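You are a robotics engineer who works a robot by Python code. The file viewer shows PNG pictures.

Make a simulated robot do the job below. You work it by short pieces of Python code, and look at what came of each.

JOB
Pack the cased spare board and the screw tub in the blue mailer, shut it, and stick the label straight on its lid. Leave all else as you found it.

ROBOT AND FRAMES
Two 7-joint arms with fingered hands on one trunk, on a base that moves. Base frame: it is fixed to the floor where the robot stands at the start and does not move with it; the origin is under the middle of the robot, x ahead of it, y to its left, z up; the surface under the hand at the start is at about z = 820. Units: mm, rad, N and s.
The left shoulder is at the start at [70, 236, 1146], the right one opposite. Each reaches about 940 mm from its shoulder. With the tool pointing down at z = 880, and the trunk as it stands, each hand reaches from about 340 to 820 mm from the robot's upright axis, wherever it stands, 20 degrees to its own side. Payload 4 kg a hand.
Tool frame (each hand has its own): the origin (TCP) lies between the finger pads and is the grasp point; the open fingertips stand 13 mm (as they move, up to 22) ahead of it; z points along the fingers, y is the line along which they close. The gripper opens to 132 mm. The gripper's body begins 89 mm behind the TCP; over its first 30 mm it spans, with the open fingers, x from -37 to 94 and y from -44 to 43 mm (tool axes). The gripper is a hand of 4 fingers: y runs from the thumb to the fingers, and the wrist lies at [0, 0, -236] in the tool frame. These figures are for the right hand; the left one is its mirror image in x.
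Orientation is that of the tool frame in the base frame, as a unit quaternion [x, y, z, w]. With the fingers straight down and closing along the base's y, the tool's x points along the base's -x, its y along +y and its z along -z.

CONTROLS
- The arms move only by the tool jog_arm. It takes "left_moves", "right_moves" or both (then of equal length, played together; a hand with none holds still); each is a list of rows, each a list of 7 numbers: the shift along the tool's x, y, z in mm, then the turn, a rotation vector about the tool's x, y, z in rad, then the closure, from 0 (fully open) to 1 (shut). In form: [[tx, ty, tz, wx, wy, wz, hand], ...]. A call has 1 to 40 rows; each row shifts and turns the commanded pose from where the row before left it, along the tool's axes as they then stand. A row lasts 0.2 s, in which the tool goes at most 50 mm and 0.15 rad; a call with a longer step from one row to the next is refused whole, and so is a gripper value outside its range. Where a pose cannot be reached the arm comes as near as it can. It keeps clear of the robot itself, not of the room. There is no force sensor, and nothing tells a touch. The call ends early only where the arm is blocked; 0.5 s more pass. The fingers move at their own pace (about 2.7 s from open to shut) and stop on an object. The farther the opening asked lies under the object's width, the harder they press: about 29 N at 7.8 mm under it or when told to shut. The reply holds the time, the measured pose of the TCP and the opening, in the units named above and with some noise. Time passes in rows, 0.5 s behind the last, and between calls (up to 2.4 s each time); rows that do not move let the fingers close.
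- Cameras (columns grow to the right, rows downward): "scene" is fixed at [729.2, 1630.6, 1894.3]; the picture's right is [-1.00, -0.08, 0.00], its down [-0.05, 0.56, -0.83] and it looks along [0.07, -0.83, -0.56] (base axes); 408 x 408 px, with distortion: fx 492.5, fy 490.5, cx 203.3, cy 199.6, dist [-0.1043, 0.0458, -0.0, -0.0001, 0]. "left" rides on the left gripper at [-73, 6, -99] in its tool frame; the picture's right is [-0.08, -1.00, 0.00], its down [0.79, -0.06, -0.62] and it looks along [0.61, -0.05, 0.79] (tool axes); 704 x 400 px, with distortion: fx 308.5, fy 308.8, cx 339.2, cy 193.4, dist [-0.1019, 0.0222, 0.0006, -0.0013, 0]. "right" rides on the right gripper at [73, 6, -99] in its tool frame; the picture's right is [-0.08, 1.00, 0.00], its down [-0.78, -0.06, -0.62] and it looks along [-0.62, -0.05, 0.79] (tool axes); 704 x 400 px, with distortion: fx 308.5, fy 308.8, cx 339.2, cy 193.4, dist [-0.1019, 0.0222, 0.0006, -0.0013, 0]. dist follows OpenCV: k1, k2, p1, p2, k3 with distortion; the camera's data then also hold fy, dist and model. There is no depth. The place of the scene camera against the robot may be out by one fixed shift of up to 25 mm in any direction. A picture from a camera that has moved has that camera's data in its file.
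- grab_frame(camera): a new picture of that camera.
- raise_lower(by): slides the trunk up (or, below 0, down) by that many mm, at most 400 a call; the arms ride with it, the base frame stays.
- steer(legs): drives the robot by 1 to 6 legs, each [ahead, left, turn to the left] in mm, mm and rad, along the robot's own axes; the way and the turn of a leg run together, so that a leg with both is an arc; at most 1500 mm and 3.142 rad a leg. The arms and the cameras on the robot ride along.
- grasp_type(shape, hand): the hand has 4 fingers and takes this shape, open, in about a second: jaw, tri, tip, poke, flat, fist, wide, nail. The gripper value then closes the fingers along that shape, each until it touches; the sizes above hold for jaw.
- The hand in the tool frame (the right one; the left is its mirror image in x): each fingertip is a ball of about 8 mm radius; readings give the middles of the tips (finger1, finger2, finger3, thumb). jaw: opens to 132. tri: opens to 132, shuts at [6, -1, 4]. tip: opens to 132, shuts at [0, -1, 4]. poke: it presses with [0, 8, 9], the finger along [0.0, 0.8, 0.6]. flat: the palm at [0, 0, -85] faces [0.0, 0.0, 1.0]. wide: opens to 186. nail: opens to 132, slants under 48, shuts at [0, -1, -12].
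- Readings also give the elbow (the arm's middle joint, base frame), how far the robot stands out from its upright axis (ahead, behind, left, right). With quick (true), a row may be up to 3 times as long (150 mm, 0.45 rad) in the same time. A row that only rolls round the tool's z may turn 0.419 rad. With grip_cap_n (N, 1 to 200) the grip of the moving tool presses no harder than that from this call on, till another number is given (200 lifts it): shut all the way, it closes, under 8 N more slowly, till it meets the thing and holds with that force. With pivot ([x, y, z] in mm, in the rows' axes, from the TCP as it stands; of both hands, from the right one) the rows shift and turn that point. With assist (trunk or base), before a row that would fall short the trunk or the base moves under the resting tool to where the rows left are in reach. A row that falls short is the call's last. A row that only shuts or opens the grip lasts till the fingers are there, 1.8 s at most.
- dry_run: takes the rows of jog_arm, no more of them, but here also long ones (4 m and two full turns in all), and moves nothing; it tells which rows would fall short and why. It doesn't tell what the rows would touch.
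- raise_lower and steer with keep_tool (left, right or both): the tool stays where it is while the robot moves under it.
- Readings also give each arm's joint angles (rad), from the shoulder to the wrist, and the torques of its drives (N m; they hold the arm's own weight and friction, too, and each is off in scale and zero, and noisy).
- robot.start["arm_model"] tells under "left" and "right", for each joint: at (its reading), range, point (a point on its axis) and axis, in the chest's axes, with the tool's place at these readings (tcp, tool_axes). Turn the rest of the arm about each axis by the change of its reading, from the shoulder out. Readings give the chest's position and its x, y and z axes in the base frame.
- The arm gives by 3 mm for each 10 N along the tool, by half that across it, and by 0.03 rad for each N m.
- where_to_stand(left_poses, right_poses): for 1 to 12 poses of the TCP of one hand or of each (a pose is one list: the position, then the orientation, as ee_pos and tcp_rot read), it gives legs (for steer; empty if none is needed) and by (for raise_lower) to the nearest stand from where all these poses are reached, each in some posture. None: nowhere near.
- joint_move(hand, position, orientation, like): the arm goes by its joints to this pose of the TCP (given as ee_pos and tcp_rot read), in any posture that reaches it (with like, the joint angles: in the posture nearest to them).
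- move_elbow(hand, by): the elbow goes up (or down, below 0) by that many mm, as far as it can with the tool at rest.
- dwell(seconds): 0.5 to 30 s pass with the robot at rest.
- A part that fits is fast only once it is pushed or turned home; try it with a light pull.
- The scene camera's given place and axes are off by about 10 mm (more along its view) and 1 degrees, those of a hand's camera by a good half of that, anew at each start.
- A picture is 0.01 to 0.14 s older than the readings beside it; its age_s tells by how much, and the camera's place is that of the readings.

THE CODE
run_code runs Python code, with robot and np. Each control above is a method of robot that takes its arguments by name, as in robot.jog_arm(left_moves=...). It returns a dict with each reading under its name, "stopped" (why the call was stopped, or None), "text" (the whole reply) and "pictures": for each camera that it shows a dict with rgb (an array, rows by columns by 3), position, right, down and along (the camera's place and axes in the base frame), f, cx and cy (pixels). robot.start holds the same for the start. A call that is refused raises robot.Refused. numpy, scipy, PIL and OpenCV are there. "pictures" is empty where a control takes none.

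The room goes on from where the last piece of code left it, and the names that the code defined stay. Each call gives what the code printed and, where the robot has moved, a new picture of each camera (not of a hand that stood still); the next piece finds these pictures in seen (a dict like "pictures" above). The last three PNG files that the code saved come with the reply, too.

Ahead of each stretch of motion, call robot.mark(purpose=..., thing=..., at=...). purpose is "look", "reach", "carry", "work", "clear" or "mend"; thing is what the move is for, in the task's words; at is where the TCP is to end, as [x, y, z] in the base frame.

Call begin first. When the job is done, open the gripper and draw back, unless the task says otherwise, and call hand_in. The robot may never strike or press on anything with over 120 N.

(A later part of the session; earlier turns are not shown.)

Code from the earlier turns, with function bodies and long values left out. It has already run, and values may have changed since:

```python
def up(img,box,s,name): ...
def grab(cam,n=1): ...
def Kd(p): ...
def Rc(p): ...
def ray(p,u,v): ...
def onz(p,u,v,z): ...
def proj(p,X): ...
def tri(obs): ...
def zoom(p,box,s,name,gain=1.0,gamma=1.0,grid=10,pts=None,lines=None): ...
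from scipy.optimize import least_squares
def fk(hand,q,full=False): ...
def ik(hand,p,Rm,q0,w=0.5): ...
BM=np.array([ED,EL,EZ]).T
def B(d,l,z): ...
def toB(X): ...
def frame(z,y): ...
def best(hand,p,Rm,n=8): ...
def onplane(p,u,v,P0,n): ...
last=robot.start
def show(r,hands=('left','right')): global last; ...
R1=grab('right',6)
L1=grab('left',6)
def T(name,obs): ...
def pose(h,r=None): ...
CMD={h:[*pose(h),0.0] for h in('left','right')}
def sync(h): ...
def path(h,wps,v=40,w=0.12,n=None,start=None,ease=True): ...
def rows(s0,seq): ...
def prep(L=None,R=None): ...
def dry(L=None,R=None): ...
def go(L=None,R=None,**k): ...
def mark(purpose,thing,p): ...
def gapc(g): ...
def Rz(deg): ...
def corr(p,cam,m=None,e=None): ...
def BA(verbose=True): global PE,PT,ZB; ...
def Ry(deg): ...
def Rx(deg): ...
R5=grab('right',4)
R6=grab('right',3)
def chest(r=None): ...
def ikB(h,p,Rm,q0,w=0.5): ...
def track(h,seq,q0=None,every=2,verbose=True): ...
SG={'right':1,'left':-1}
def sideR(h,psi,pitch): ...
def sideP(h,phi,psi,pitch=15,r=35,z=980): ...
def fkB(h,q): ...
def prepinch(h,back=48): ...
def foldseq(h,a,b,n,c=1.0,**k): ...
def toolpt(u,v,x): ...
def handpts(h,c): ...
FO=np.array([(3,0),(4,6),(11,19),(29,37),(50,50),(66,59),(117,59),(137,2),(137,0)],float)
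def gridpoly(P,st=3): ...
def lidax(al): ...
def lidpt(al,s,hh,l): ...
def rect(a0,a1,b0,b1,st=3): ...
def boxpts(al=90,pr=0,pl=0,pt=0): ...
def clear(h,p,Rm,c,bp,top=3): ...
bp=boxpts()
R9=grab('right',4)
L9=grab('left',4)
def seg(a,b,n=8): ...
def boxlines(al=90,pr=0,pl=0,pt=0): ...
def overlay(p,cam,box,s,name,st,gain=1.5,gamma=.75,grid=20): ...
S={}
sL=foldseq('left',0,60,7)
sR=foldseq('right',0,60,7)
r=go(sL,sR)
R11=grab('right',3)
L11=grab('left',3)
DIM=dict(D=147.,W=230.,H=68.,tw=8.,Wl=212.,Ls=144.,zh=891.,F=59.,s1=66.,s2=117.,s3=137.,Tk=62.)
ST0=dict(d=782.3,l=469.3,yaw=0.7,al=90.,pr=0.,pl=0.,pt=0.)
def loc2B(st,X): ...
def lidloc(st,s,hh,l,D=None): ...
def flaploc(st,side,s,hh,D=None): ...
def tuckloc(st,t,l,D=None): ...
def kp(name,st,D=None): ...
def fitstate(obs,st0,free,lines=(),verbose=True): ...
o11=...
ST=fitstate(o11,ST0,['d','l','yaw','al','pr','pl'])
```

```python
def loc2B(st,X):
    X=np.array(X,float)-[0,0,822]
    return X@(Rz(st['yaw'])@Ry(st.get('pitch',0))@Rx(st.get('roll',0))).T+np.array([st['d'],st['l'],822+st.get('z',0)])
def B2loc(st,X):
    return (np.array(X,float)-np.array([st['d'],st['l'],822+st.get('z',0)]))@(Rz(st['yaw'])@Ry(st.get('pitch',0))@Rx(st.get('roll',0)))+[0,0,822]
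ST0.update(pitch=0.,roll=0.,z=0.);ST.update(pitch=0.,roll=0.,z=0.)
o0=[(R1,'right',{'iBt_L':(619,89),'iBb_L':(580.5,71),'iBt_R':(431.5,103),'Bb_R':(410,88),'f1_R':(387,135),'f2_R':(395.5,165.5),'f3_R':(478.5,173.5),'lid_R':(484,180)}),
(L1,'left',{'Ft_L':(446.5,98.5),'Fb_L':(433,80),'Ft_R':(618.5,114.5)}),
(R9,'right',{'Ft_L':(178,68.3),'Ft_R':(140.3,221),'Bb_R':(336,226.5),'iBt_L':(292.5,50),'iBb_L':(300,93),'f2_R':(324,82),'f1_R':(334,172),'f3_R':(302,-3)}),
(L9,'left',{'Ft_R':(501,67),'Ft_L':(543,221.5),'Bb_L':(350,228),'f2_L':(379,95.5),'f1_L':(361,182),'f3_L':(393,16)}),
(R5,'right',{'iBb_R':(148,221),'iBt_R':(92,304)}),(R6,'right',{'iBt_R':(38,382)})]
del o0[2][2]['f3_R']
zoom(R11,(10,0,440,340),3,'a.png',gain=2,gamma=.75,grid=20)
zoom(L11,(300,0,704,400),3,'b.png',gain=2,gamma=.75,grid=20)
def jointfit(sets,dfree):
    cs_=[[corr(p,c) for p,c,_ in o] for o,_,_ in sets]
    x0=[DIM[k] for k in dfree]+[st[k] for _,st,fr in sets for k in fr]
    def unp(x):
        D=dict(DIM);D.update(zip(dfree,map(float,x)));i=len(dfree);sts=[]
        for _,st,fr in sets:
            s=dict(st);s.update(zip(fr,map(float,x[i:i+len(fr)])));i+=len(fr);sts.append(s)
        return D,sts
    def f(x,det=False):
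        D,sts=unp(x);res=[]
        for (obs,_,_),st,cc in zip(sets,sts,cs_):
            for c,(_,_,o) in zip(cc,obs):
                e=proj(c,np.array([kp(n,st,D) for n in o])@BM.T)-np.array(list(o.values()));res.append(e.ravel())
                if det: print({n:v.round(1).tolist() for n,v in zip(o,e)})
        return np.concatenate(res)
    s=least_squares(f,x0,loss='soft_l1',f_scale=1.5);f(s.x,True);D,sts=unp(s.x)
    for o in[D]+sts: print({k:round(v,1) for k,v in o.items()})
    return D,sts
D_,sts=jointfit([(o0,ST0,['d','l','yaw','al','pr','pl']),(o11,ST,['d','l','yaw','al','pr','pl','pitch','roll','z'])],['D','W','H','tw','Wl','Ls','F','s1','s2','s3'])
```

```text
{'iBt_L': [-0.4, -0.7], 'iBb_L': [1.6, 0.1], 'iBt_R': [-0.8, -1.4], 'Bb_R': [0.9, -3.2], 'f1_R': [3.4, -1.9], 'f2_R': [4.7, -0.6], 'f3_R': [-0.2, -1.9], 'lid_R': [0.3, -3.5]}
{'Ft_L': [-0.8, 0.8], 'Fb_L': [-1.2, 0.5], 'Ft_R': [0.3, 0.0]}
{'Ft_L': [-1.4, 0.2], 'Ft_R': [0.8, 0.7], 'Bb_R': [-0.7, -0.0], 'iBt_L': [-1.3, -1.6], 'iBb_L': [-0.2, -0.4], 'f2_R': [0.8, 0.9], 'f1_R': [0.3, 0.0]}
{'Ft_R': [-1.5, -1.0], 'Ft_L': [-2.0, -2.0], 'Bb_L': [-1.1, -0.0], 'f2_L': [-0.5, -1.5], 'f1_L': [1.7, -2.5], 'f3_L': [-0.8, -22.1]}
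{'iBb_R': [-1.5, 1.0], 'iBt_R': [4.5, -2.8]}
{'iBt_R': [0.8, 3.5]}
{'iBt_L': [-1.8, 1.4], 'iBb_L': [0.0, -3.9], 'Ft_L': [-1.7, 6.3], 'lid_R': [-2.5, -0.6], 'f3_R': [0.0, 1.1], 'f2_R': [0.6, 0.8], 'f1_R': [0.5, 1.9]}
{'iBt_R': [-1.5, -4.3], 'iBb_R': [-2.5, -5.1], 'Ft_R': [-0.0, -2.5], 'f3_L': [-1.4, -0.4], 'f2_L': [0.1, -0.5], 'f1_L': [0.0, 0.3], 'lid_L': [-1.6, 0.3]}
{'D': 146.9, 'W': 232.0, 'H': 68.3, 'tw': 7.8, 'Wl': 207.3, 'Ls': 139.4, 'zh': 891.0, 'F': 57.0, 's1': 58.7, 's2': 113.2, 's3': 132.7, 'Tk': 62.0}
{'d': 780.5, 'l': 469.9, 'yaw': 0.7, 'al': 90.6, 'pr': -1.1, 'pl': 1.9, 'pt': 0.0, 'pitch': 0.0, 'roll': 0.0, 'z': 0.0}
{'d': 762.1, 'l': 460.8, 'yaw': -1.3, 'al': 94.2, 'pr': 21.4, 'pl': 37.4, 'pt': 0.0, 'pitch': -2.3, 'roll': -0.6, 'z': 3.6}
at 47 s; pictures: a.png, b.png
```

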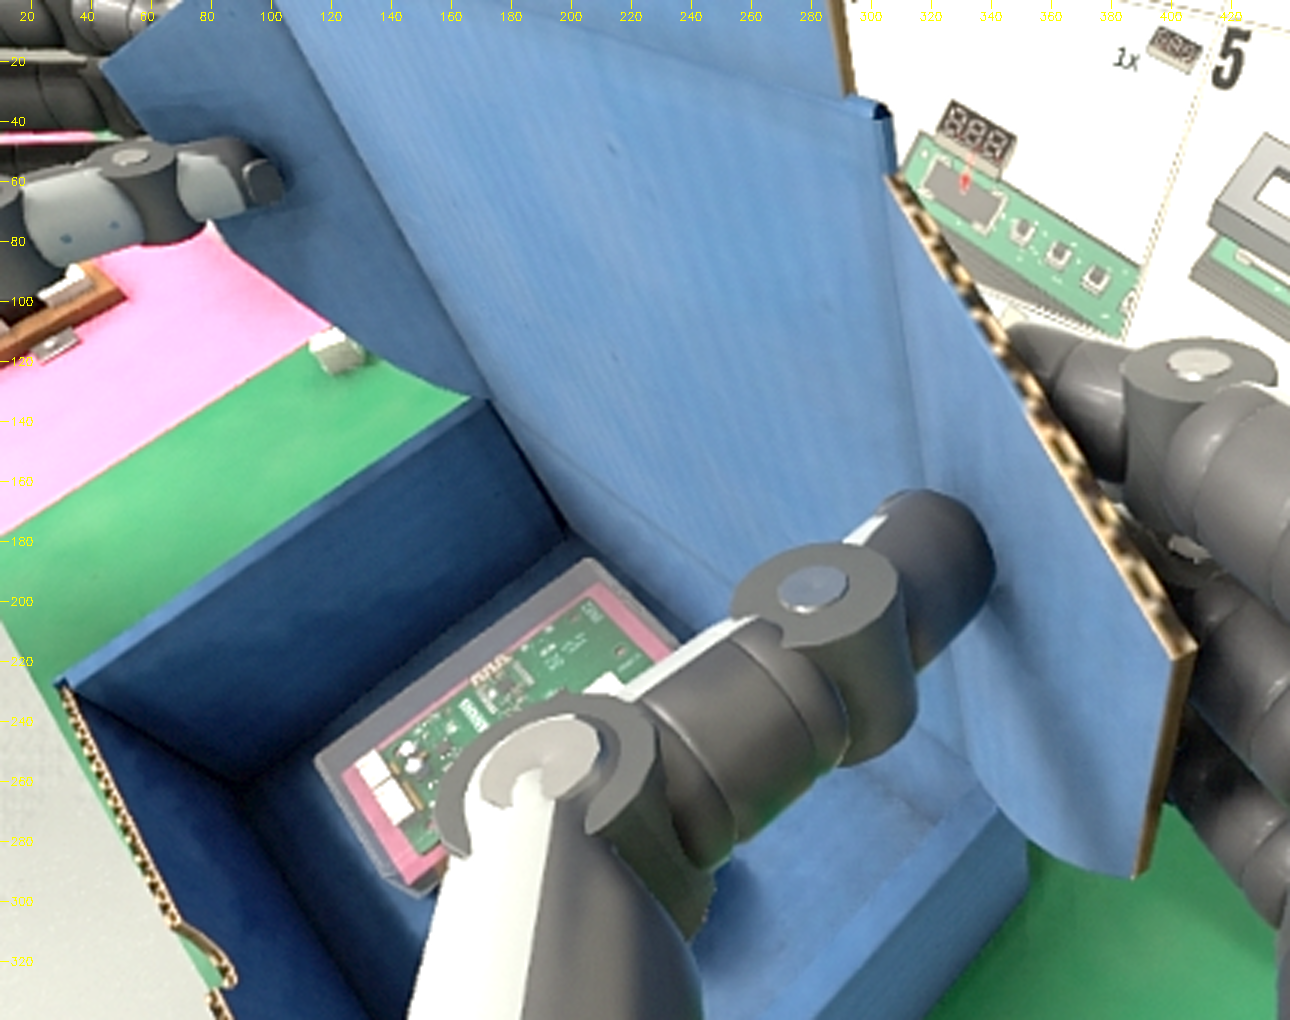

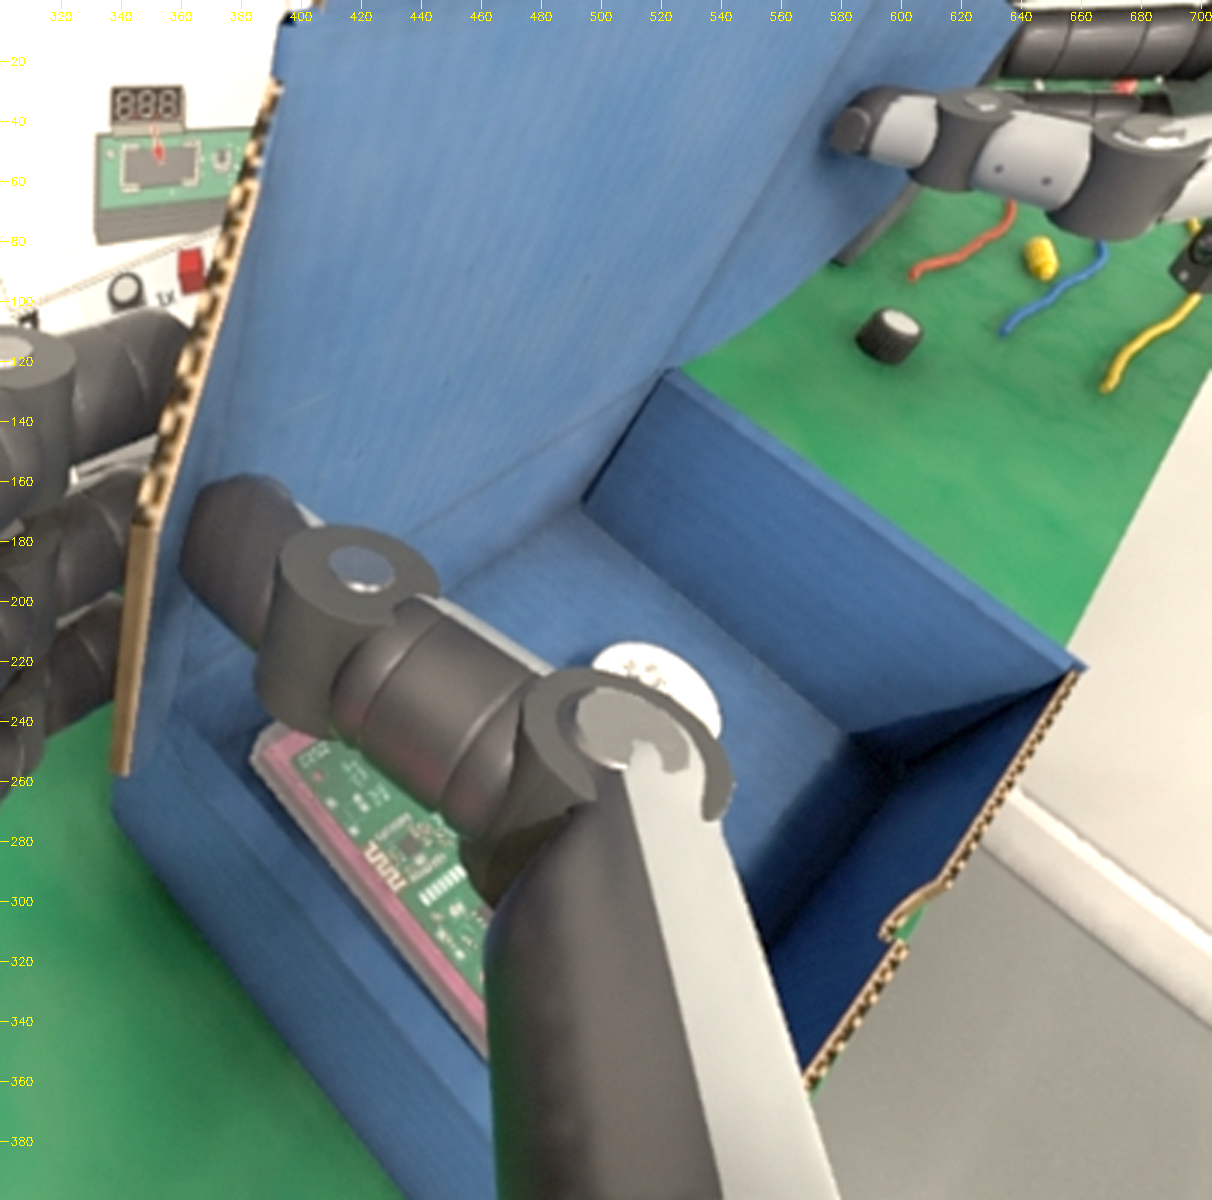

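```python
DIM.update(D=147,W=231.5,H=68.3,tw=8,Wl=208,Ls=140.5,F=57.5,s1=60,s2=114,s3=133.5);ST0=sts[0];ST=sts[1]
def sideS(h,st,phi,psi,pitch=15,r=42,s=86):
    sd=-SG[h];q=dict(st);q['pr' if sd<0 else 'pl']=phi
    tip=loc2B(q,flaploc(q,sd,s,r));Rm=Rz(st['yaw'])@sideR(h,psi,pitch)
    return tip-Rm@np.array([0,-1,4.5]),Rm
S={}
for h,psi in(('left',50),('right',58)):
    p=CMD[h][0];R2_=sideR(h,psi,15)
    S[h]=[(p,CMD[h][1],gapc(16))]+path(h,[(p+np.array([3,-SG[h]*8,0]),R2_,gapc(36))],n=3,start=(p,CMD[h][1],gapc(16)))
mark('mend','side flaps of the blue mailer',S['right'][-1][0])
r=go(S['left'],S['right'])
R12=grab('right',3);L12=grab('left',3)
zoom(R12,(30,0,460,340),3,'a.png',gain=2,gamma=.75,grid=20)
zoom(L12,(270,0,674,400),3,'b.png',gain=2,gamma=.75,grid=20)
```

```text
t 50.5 stopped None
left B [748.8 605.2 980.6] gap 34.3 jaw z [0.625, -0.737, -0.258] y [0.763, 0.646, 0.004]
   q [0.269, 0.902, -0.344, 1.962, -0.579, -0.005, 2.527] elbowB [ 299.4  957.4 1020. ] tq [14.08, 10.03, 6.92, 4.85, 1.53, 0.67, -0.2]
right B [753.8 334.6 982.3] gap 35.8 jaw z [0.512, 0.821, -0.252] y [0.849, -0.529, -0.0]
   q [0.796, 1.051, -1.037, 1.847, -0.311, 0.211, 2.667] elbowB [ 344.6  -66.4 1098.6] tq [11.86, 6.0, 9.26, 2.98, 2.45, 0.42, 0.07]
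   err [-2.2  0.2 -0.6] [ 1. -3.  4.] mrad; rows 4
   err [0.2 0.2 1.1] [ 6. -4.  1.] mrad; rows 4
at 51 s; pictures: scene, right, left, a.png, b.png
```

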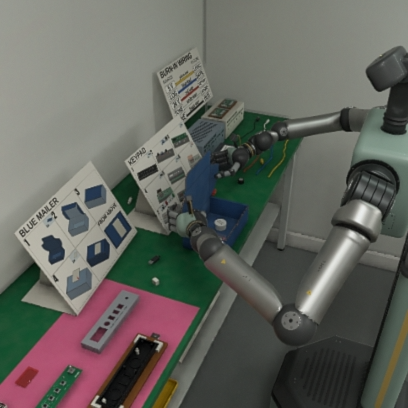

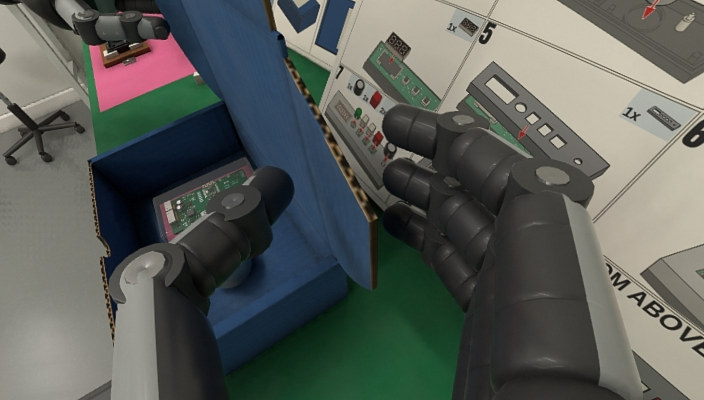

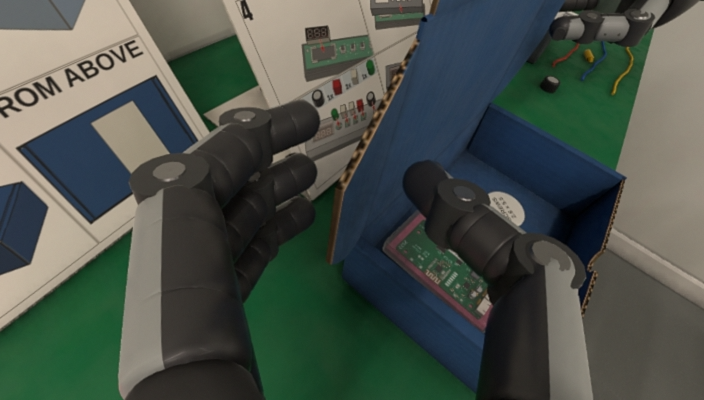

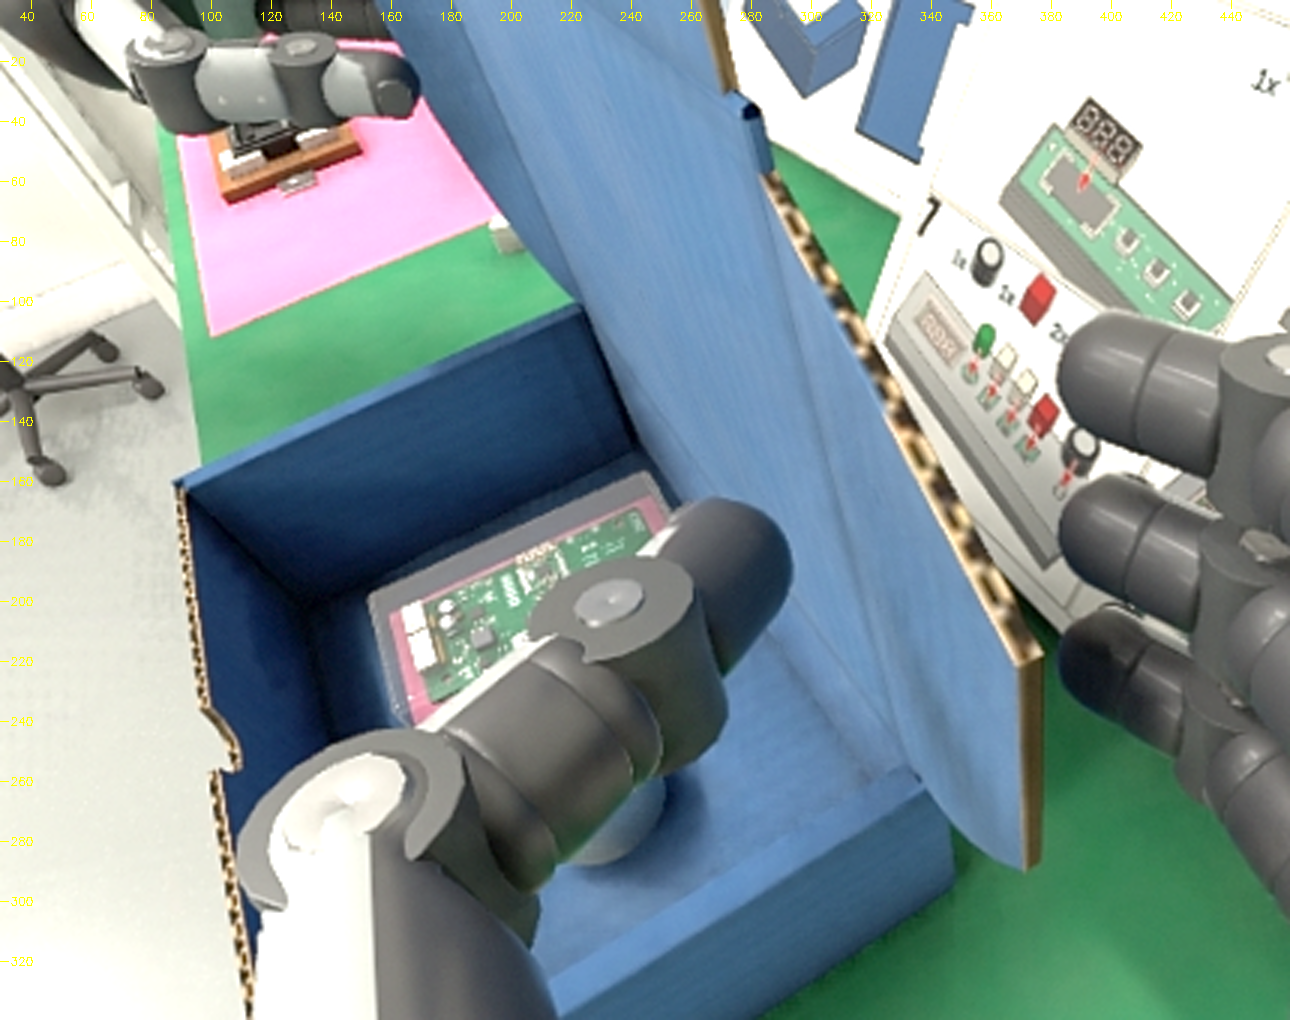

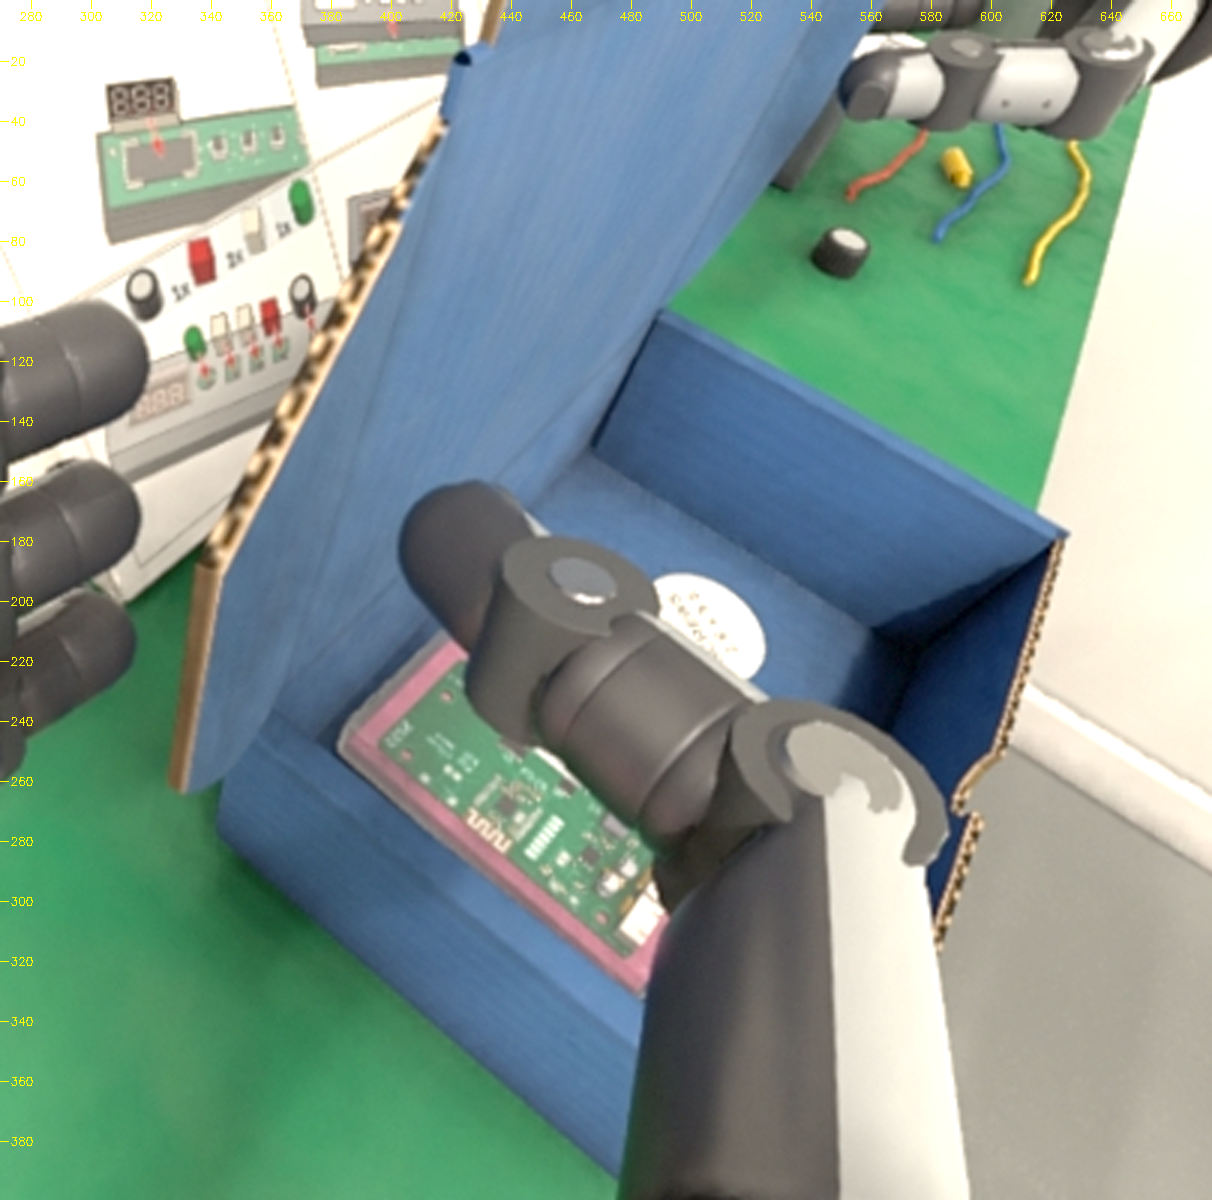

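```python
o12=[(R12,'right',{'iBt_L':(223.5,102),'iBb_L':(241,149),'Ft_L':(87.5,160),'lid_R':(279.5,36),'f3_R':(285,57.5),'f2_R':(373,220),'f1_R':(373.5,289),'Bb_R':(348,294),'iBt_R':(332,255)}),
(L12,'left',{'iBt_R':(490,105),'iBb_R':(467.5,149),'Ft_R':(626,177.5),'f3_L':(417,40),'f2_L':(339,187.5),'f1_L':(329,263),'lid_L':(424,18),'Bb_L':(342.5,277)})]
o0[3][2].pop('f3_L',None)
ST12=dict(ST);ST12.update(pitch=0.,roll=0.,z=0.)
D_,sts=jointfit([(o0,ST0,['d','l','yaw','al','pr','pl']),(o11,ST,['d','l','yaw','al','pr','pl','pitch','roll','z']),(o12,ST12,['d','l','yaw','al','pr','pl'])],['D','W','H','tw','Wl','Ls','F','s1','s2','s3'])
```

```text
{'iBt_L': [-0.8, -0.3], 'iBb_L': [1.1, 0.4], 'iBt_R': [-1.1, -1.3], 'Bb_R': [0.9, -3.2], 'f1_R': [4.1, -2.4], 'f2_R': [5.7, -0.7], 'f3_R': [2.2, 0.5], 'lid_R': [2.8, -1.0]}
{'Ft_L': [-0.1, 0.6], 'Fb_L': [-0.7, 0.2], 'Ft_R': [0.3, 0.1]}
{'Ft_L': [-1.2, 0.2], 'Ft_R': [0.6, 0.2], 'Bb_R': [-0.8, 0.0], 'iBt_L': [-1.0, -1.7], 'iBb_L': [0.1, -0.3], 'f2_R': [0.7, 0.2], 'f1_R': [0.2, 0.1]}
{'Ft_R': [-1.3, -1.1], 'Ft_L': [-2.5, -2.9], 'Bb_L': [-1.3, -0.9], 'f2_L': [-0.5, -3.6], 'f1_L': [1.7, -3.8]}
{'iBb_R': [-2.0, 1.0], 'iBt_R': [3.7, -2.4]}
{'iBt_R': [-0.4, 4.1]}
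{'iBt_L': [-0.3, 3.6], 'iBb_L': [0.4, -1.4], 'Ft_L': [-1.7, 6.2], 'lid_R': [-2.1, -0.6], 'f3_R': [0.3, 0.7], 'f2_R': [1.3, 2.6], 'f1_R': [0.4, 2.2]}
{'iBt_R': [-2.6, -1.5], 'iBb_R': [-2.6, -2.0], 'Ft_R': [0.1, -1.4], 'f3_L': [-1.7, -2.2], 'f2_L': [-0.6, 1.4], 'f1_L': [0.3, 1.0], 'lid_L': [-2.0, -1.2]}
{'iBt_L': [-1.4, 1.9], 'iBb_L': [0.1, -0.8], 'Ft_L': [-2.7, 2.1], 'lid_R': [-0.9, 2.2], 'f3_R': [0.3, 2.3], 'f2_R': [-0.0, -0.7], 'f1_R': [-0.7, -0.3], 'Bb_R': [-0.6, 2.2], 'iBt_R': [0.1, -0.2]}
{'iBt_R': [-2.7, -0.0], 'iBb_R': [-3.3, -0.2], 'Ft_R': [-1.9, -1.0], 'f3_L': [-0.5, -0.8], 'f2_L': [0.6, -0.8], 'f1_L': [-0.1, -0.4], 'lid_L': [-0.6, 0.3], 'Bb_L': [-1.2, 1.4]}
{'D': 146.8, 'W': 231.1, 'H': 68.6, 'tw': 7.4, 'Wl': 205.0, 'Ls': 142.5, 'zh': 891.0, 'F': 56.9, 's1': 57.6, 's2': 113.0, 's3': 135.8, 'Tk': 62.0}
{'d': 780.6, 'l': 469.4, 'yaw': 0.6, 'al': 90.7, 'pr': -1.3, 'pl': 2.3, 'pt': 0.0, 'pitch': 0.0, 'roll': 0.0, 'z': 0.0}
{'d': 760.5, 'l': 460.8, 'yaw': -1.5, 'al': 93.5, 'pr': 19.8, 'pl': 37.3, 'pt': 0.0, 'pitch': -1.1, 'roll': -0.5, 'z': 0.1}
{'d': 754.8, 'l': 466.8, 'yaw': 0.2, 'al': 88.9, 'pr': 6.5, 'pl': 14.6, 'pt': 0.0, 'pitch': 0.0, 'roll': 0.0, 'z': 0.0}
at 51 s; pictures: none, as the robot has not moved
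```

```python
DIM.update(D_);ST=sts[2]
S={}
for h,phi in(('left',ST['pl']),('right',ST['pr'])):
    p,Rm=sideS(h,ST,phi,90-phi-6,r=40)
    print(h,p,CMD[h][0])
    S[h]=path(h,[(p,Rm,gapc(18))],n=4)+[(p,Rm,gapc(9)),(p,Rm,gapc(3)),(p,Rm,1.0)]
dry(S['left'],S['right'])
mark('mend','side flaps of the blue mailer',S['right'][-1][0])
r=go(S['left'],S['right'],grip_cap_n=25)
print(r['left_fingertips'],r['right_fingertips'])
def boxlines2(st):
    D=DIM;Ls=[];zt=822+D['H']
    c=[(-D['D'],-D['W']/2),(1.5,-D['W']/2),(1.5,D['W']/2),(-D['D'],D['W']/2)]
    for i in range(4):
        for z in(822,zt): Ls.append(seg([*c[i],z],[*c[(i+1)%4],z]))
        Ls.append(seg([*c[i],822],[*c[i],zt]))
    def poly(P):
        for i in range(len(P)-1): Ls.append(seg(P[i],P[i+1],5))
    poly(lidloc(st,np.array([0,1,1,0.])*D['Ls'],np.zeros(4),np.array([-1,-1,1,1.])*D['Wl']/2))
    for sd in(-1,1): poly(flaploc(st,sd,FO[:,0],FO[:,1]))
    poly(tuckloc(st,[0,50,62,62,50,0],[-99,-99,-85,85,99,99]))
    return [loc2B(st,L) for L in Ls]
FO=np.array([(3,0),(4,6),(11,19),(27,37),(44,49),(58,57),(113,57),(136,2),(136,0)],float);FG=gridpoly(FO)
def ov(p,cam,st,name,box=(0,0,704,400),s=2,gain=1.7,gamma=.75,grid=20):
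    c=corr(p,cam);LL=[]
    for L in boxlines2(st):
        X=L@BM.T;Y=(X-c['position'])@Rc(c).T
        ok=(Y[:,2]>15)&(np.hypot(Y[:,0],Y[:,1])<1.7*Y[:,2])
        if ok.sum()>1: LL.append(proj(c,X[ok]))
    zoom(p,box,s,name,gain=gain,gamma=gamma,grid=grid,lines=LL)
R13=grab('right',2);L13=grab('left',2)
ov(R13,'right',ST,'a.png');ov(L13,'left',ST,'b.png')
```

```text
left [742.  612.4 978. ] [751.  605.1 981.2]
right [749.2 320.1 978.1] [753.5 334.4 981.2]
every row is in reach
left fingertips at the last pose, as now bent (base frame): [[921.0, 339.0, 999.0], [921.0, 345.0, 977.0], [921.0, 351.0, 954.0], [868.0, 344.0, 977.0]]
right fingertips at the last pose, as now bent (base frame): [[840.0, 66.0, 1001.0], [837.0, 60.0, 979.0], [834.0, 55.0, 956.0], [789.0, 86.0, 979.0]]
t 54.0 stopped None
left B [740.9 611.8 978.3] gap 6.5 jaw z [0.345, -0.902, -0.261] y [0.934, 0.356, 0.003]
   q [0.515, 0.916, -0.466, 1.684, -0.853, 0.41, 2.367] elbowB [ 343.9  958.3 1043.5] tq [16.27, 9.92, 7.42, 3.3, 0.89, 0.74, -0.13]
right B [749.  320.4 979.6] gap 4.3 jaw z [0.215, 0.943, -0.254] y [0.976, -0.22, 0.008]
   q [1.005, 0.97, -1.161, 1.541, -0.557, 0.682, 2.473] elbowB [ 387.1  -51.1 1118.5] tq [13.18, 5.11, 9.43, 2.24, 2.04, 0.46, 0.05]
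   err [-1.1 -0.7  0.3] [ 3. -2.  1.] mrad; rows 7
   err [-0.2  0.3  1.5] [ 3. -9. -6.] mrad; rows 7
[[-23.5, 8.5, 4.1], [0.8, 8.6, 3.3], [23.1, 9.8, 3.8], [0.2, -6.1, 0.2]] [[23.3, 6.8, 3.5], [0.4, 7.6, 3.4], [-22.9, 7.8, 4.7], [-0.4, -7.3, 1.4]]
at 54 s; pictures: scene, right, left, a.png, b.png
```

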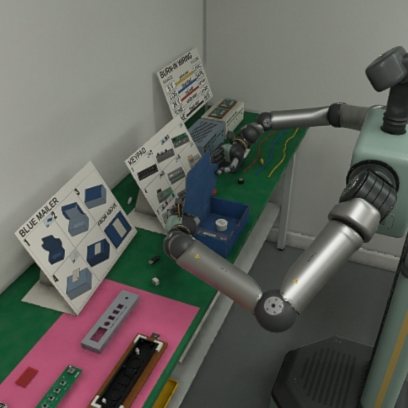

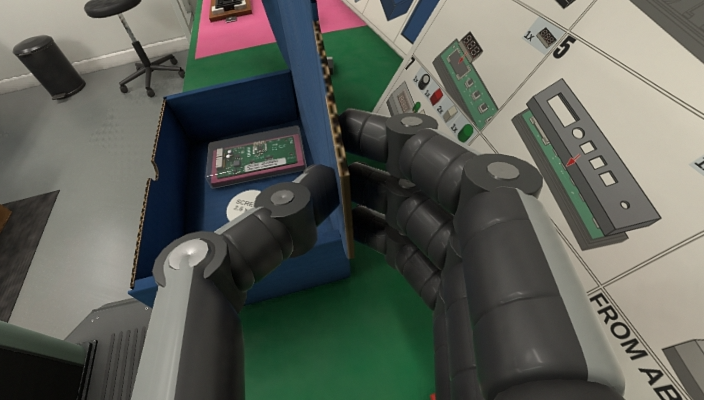

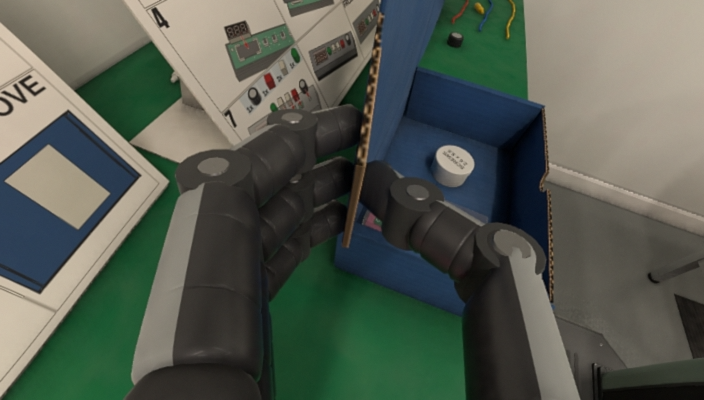

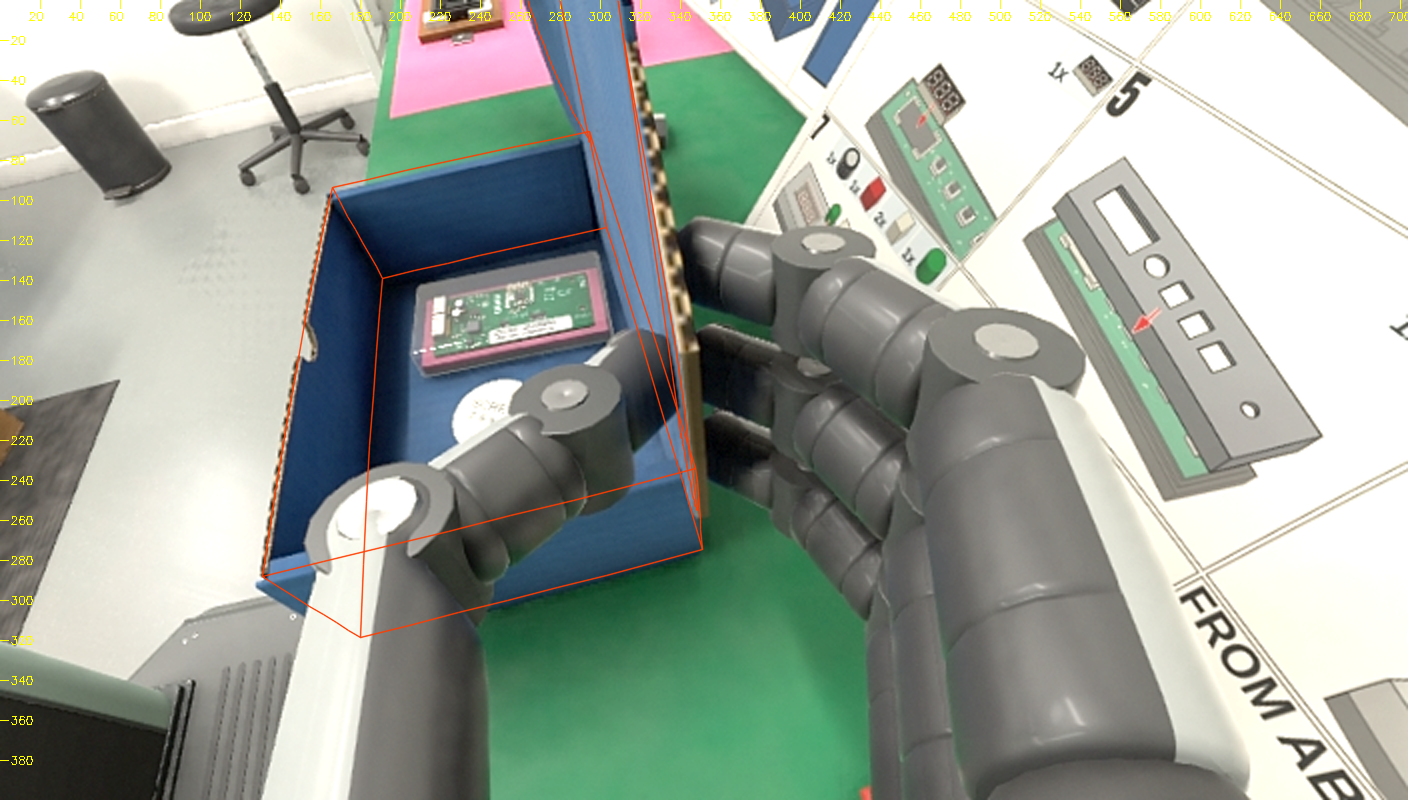

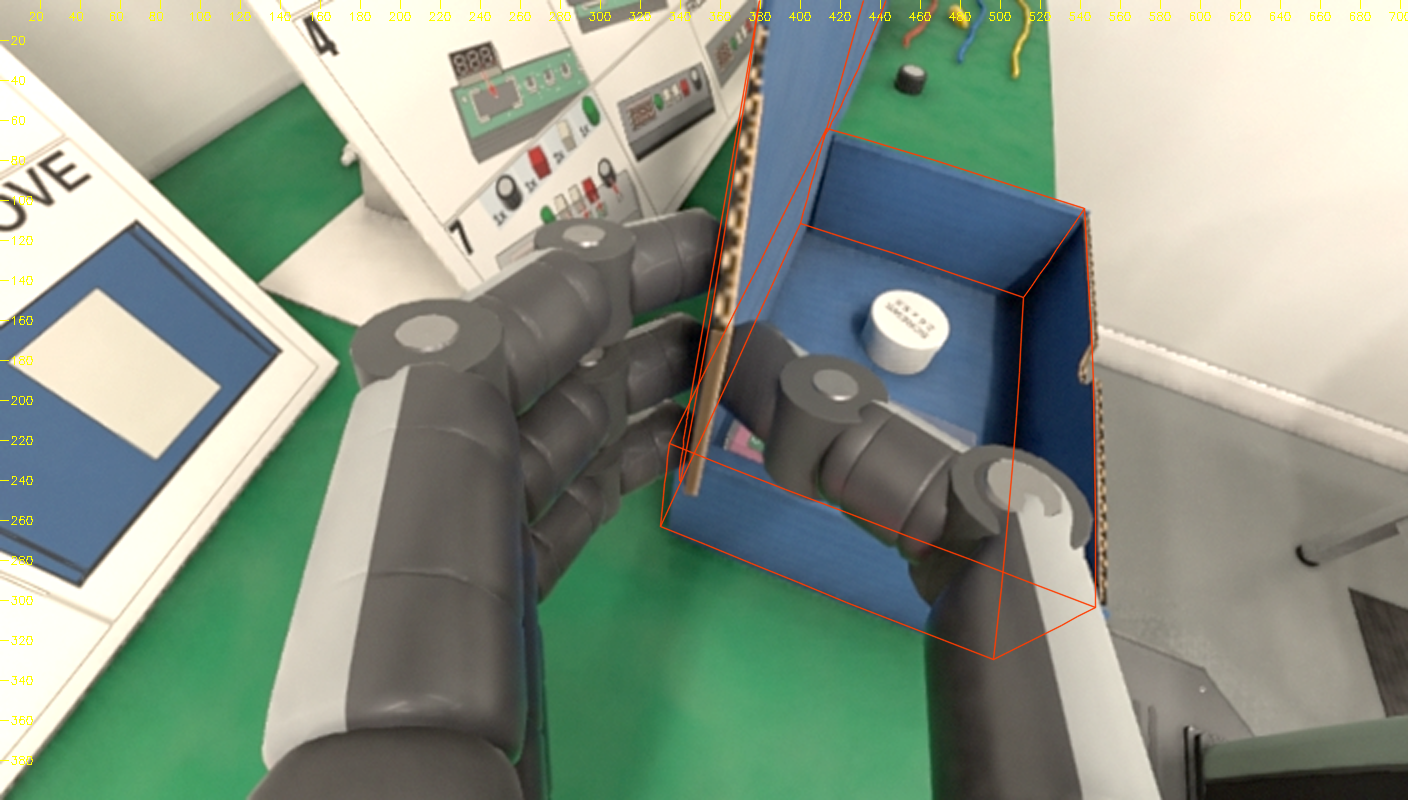

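```python
def foldS(h,st0,st1,psi0,psi1,n,r=40,pitch=(15,15),s=86,c=1.0):
    out=[];k='pr' if h=='right' else 'pl'
    for t in np.linspace(0,1,n+1)[1:]:
        st={q:st0[q]*(1-t)+st1[q]*t for q in st0}
        out.append((*sideS(h,st,st[k],psi0*(1-t)+psi1*t,pitch=pitch[0]*(1-t)+pitch[1]*t,r=r,s=s),c))
    return out
ST1=dict(ST,d=773.,l=468.,yaw=0.,al=90.,pr=65.,pl=65.)
sL=foldS('left',ST,ST1,90-ST['pl']-6,15,9);sR=foldS('right',ST,ST1,90-ST['pr']-6,15,9)
dry(sL,sR)
mark('work','side flaps of the blue mailer',sR[-1][0])
r=go(sL,sR)
print(r['left_fingertips'],r['right_fingertips'])
R14=grab('right',2);L14=grab('left',2)
ov(R14,'right',ST1,'a.png');ov(L14,'left',ST1,'b.png')
```

```text
every row is in reach
left fingertips at the last pose, as now bent (base frame): [[892.0, 332.0, 999.0], [887.0, 335.0, 977.0], [883.0, 339.0, 955.0], [876.0, 325.0, 978.0]]
right fingertips at the last pose, as now bent (base frame): [[814.0, 92.0, 1001.0], [808.0, 92.0, 979.0], [803.0, 92.0, 956.0], [806.0, 107.0, 980.0]]
t 56.4 stopped None
left B [729.9 590.1 978.1] gap 6.7 jaw z [0.934, -0.244, -0.26] y [0.255, 0.967, 0.008]
   q [0.021, 0.548, -0.459, 2.264, 0.154, -0.803, 2.004] elbowB [243.6 859.4 921.9] tq [9.89, 4.2, 1.27, 6.55, -0.35, 0.97, -0.05]
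right B [730.3 345.2 979.3] gap 4.1 jaw z [0.933, 0.253, -0.257] y [0.262, -0.965, 0.001]
   q [0.494, 0.82, -1.093, 2.225, 0.501, -0.867, 2.224] elbowB [ 329.   -13.4 1009.4] tq [7.89, 2.37, 4.59, 5.22, 0.53, 0.78, 0.06]
   err [-2.9  0.6 -0.1] [ 8. -1.  4.] mrad; rows 9
   err [-2.6 -1.3  1.1] [-1. -2.  4.] mrad; rows 9
[[-22.6, 8.6, 4.1], [0.8, 8.6, 3.3], [22.4, 11.0, 4.5], [0.0, -4.5, 0.5]] [[22.7, 8.2, 3.1], [0.4, 7.6, 3.4], [-22.9, 9.8, 5.1], [0.6, -6.0, 1.6]]
at 56 s; pictures: scene, right, left, a.png, b.png
```

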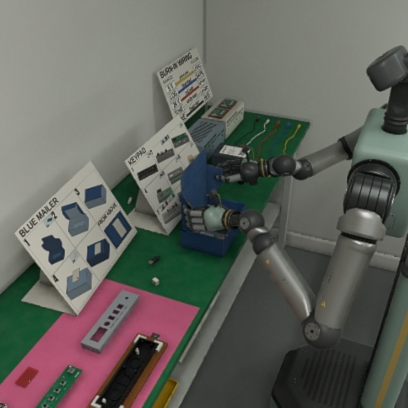

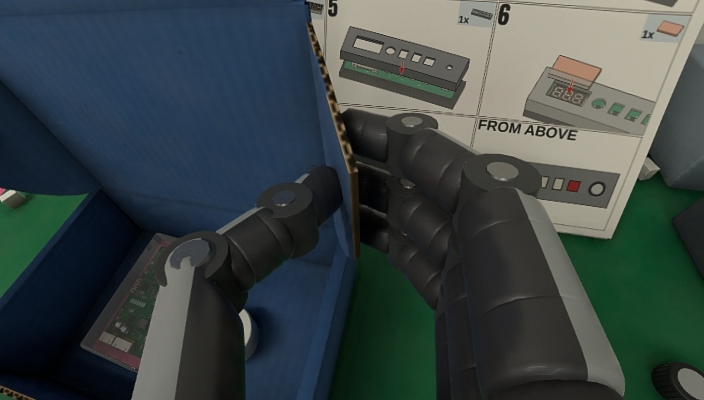

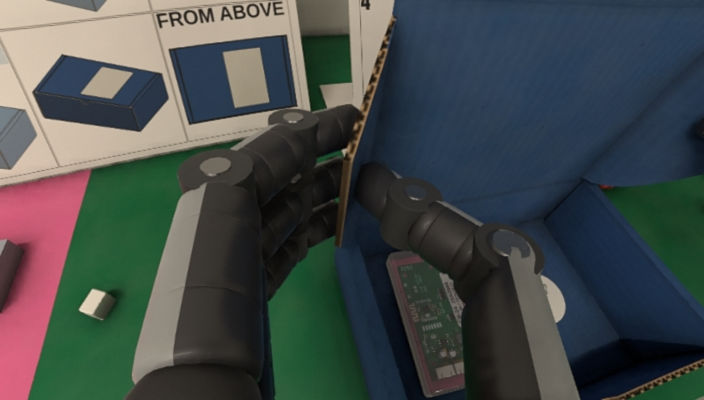

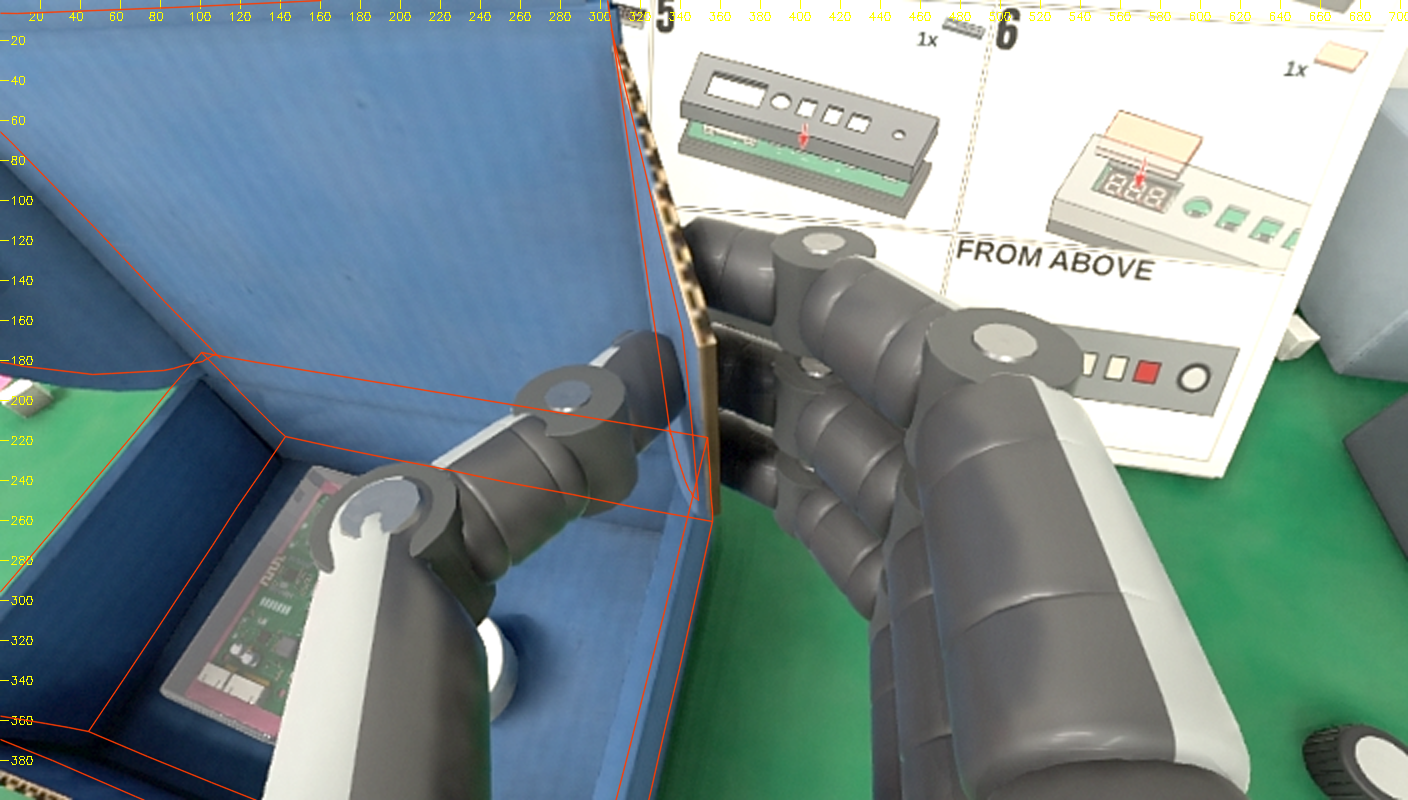

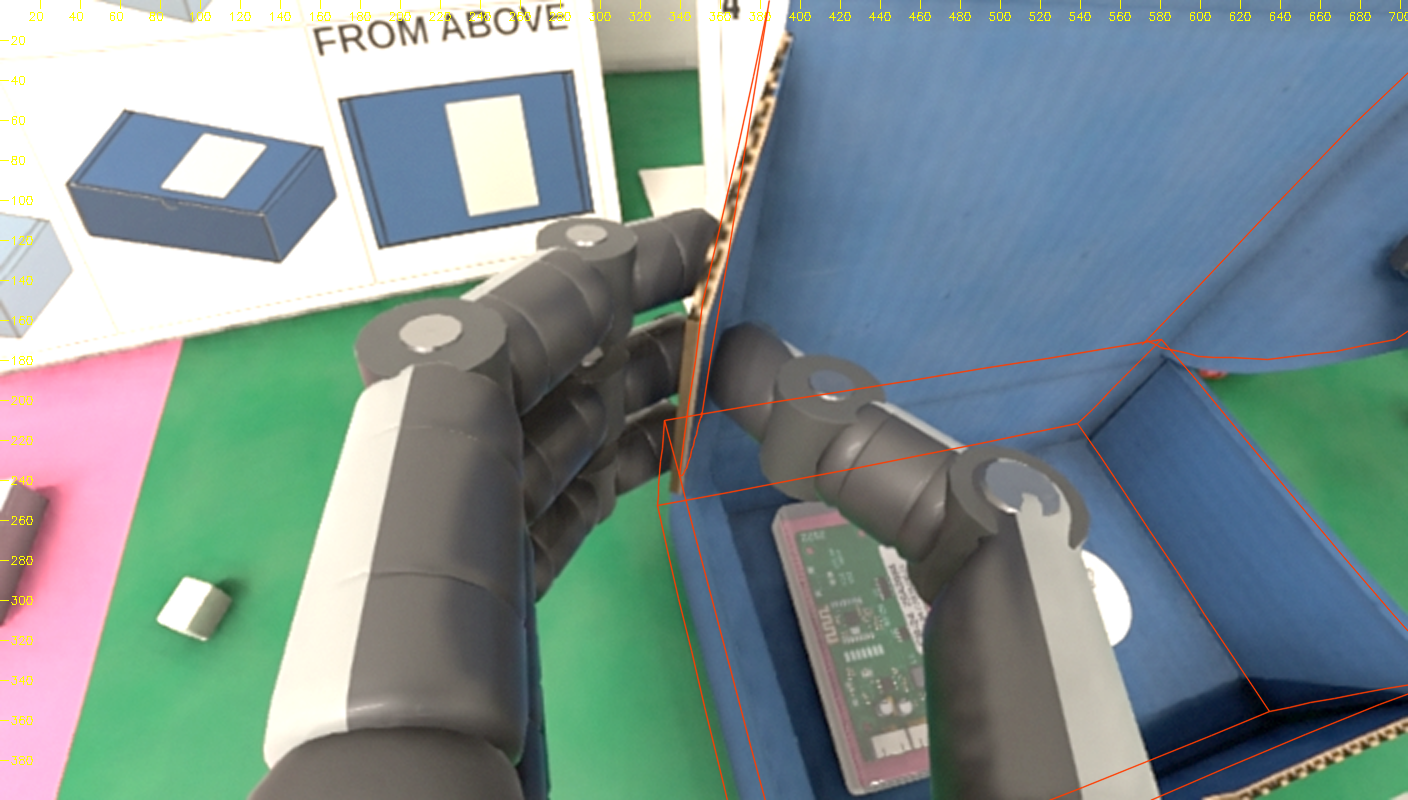

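```python
ST2=dict(ST1,d=775.,pr=85.,pl=85.);ST3=dict(ST1,d=775.,pr=122.,pl=122.)
sL=foldS('left',ST1,ST2,15,3,3)+foldS('left',ST2,ST3,3,1,5);sR=foldS('right',ST1,ST2,15,3,3)+foldS('right',ST2,ST3,3,1,5)
dry(sL,sR)
mark('work','side flaps of the blue mailer',sR[-1][0])
r=go(sL,sR,grip_cap_n=6)
print(r['left_fingertips'],r['right_fingertips'])
R15=grab('right',2);L15=grab('left',2)
ov(R15,'right',ST3,'a.png');ov(L15,'left',ST3,'b.png')
```

```text
every row is in reach
left fingertips at the last pose, as now bent (base frame): [[882.0, 296.0, 999.0], [877.0, 299.0, 977.0], [872.0, 303.0, 955.0], [869.0, 287.0, 978.0]]
right fingertips at the last pose, as now bent (base frame): [[828.0, 125.0, 1001.0], [822.0, 127.0, 979.0], [817.0, 128.0, 957.0], [823.0, 141.0, 980.0]]
t 58.4 stopped None
left B [734.3 551.3 977.6] gap 6.5 jaw z [0.967, -0.01, -0.254] y [0.01, 1.0, -0.002]
   q [0.086, 0.134, -0.71, 2.164, 0.939, -0.761, 1.216] elbowB [259.4 717.4 881.4] tq [10.43, -3.17, -2.11, 5.44, -1.81, 0.18, -0.12]
right B [736.3 383.3 981.1] gap 3.5 jaw z [0.966, 0.014, -0.256] y [0.011, -1.0, -0.014]
   q [0.403, 0.311, -1.098, 2.086, 1.26, -0.881, 1.372] elbowB [342.7 137.1 918.7] tq [8.19, -3.11, 0.51, 4.87, -2.73, 0.2, -0.11]
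   err [-2.4  0.9 -0.6] [-3. -5.  8.] mrad; rows 8
   err [-0.5 -2.3  2.9] [14. -2. -7.] mrad; rows 8
[[-22.9, 13.1, 4.9], [0.3, 9.9, 4.9], [22.8, 9.2, 3.7], [0.5, -10.2, 3.8]] [[23.7, 12.4, 4.6], [-0.3, 10.1, 5.5], [-23.5, 8.4, 5.0], [-0.3, -11.2, 4.5]]
at 58 s; pictures: scene, right, left, a.png, b.png
```

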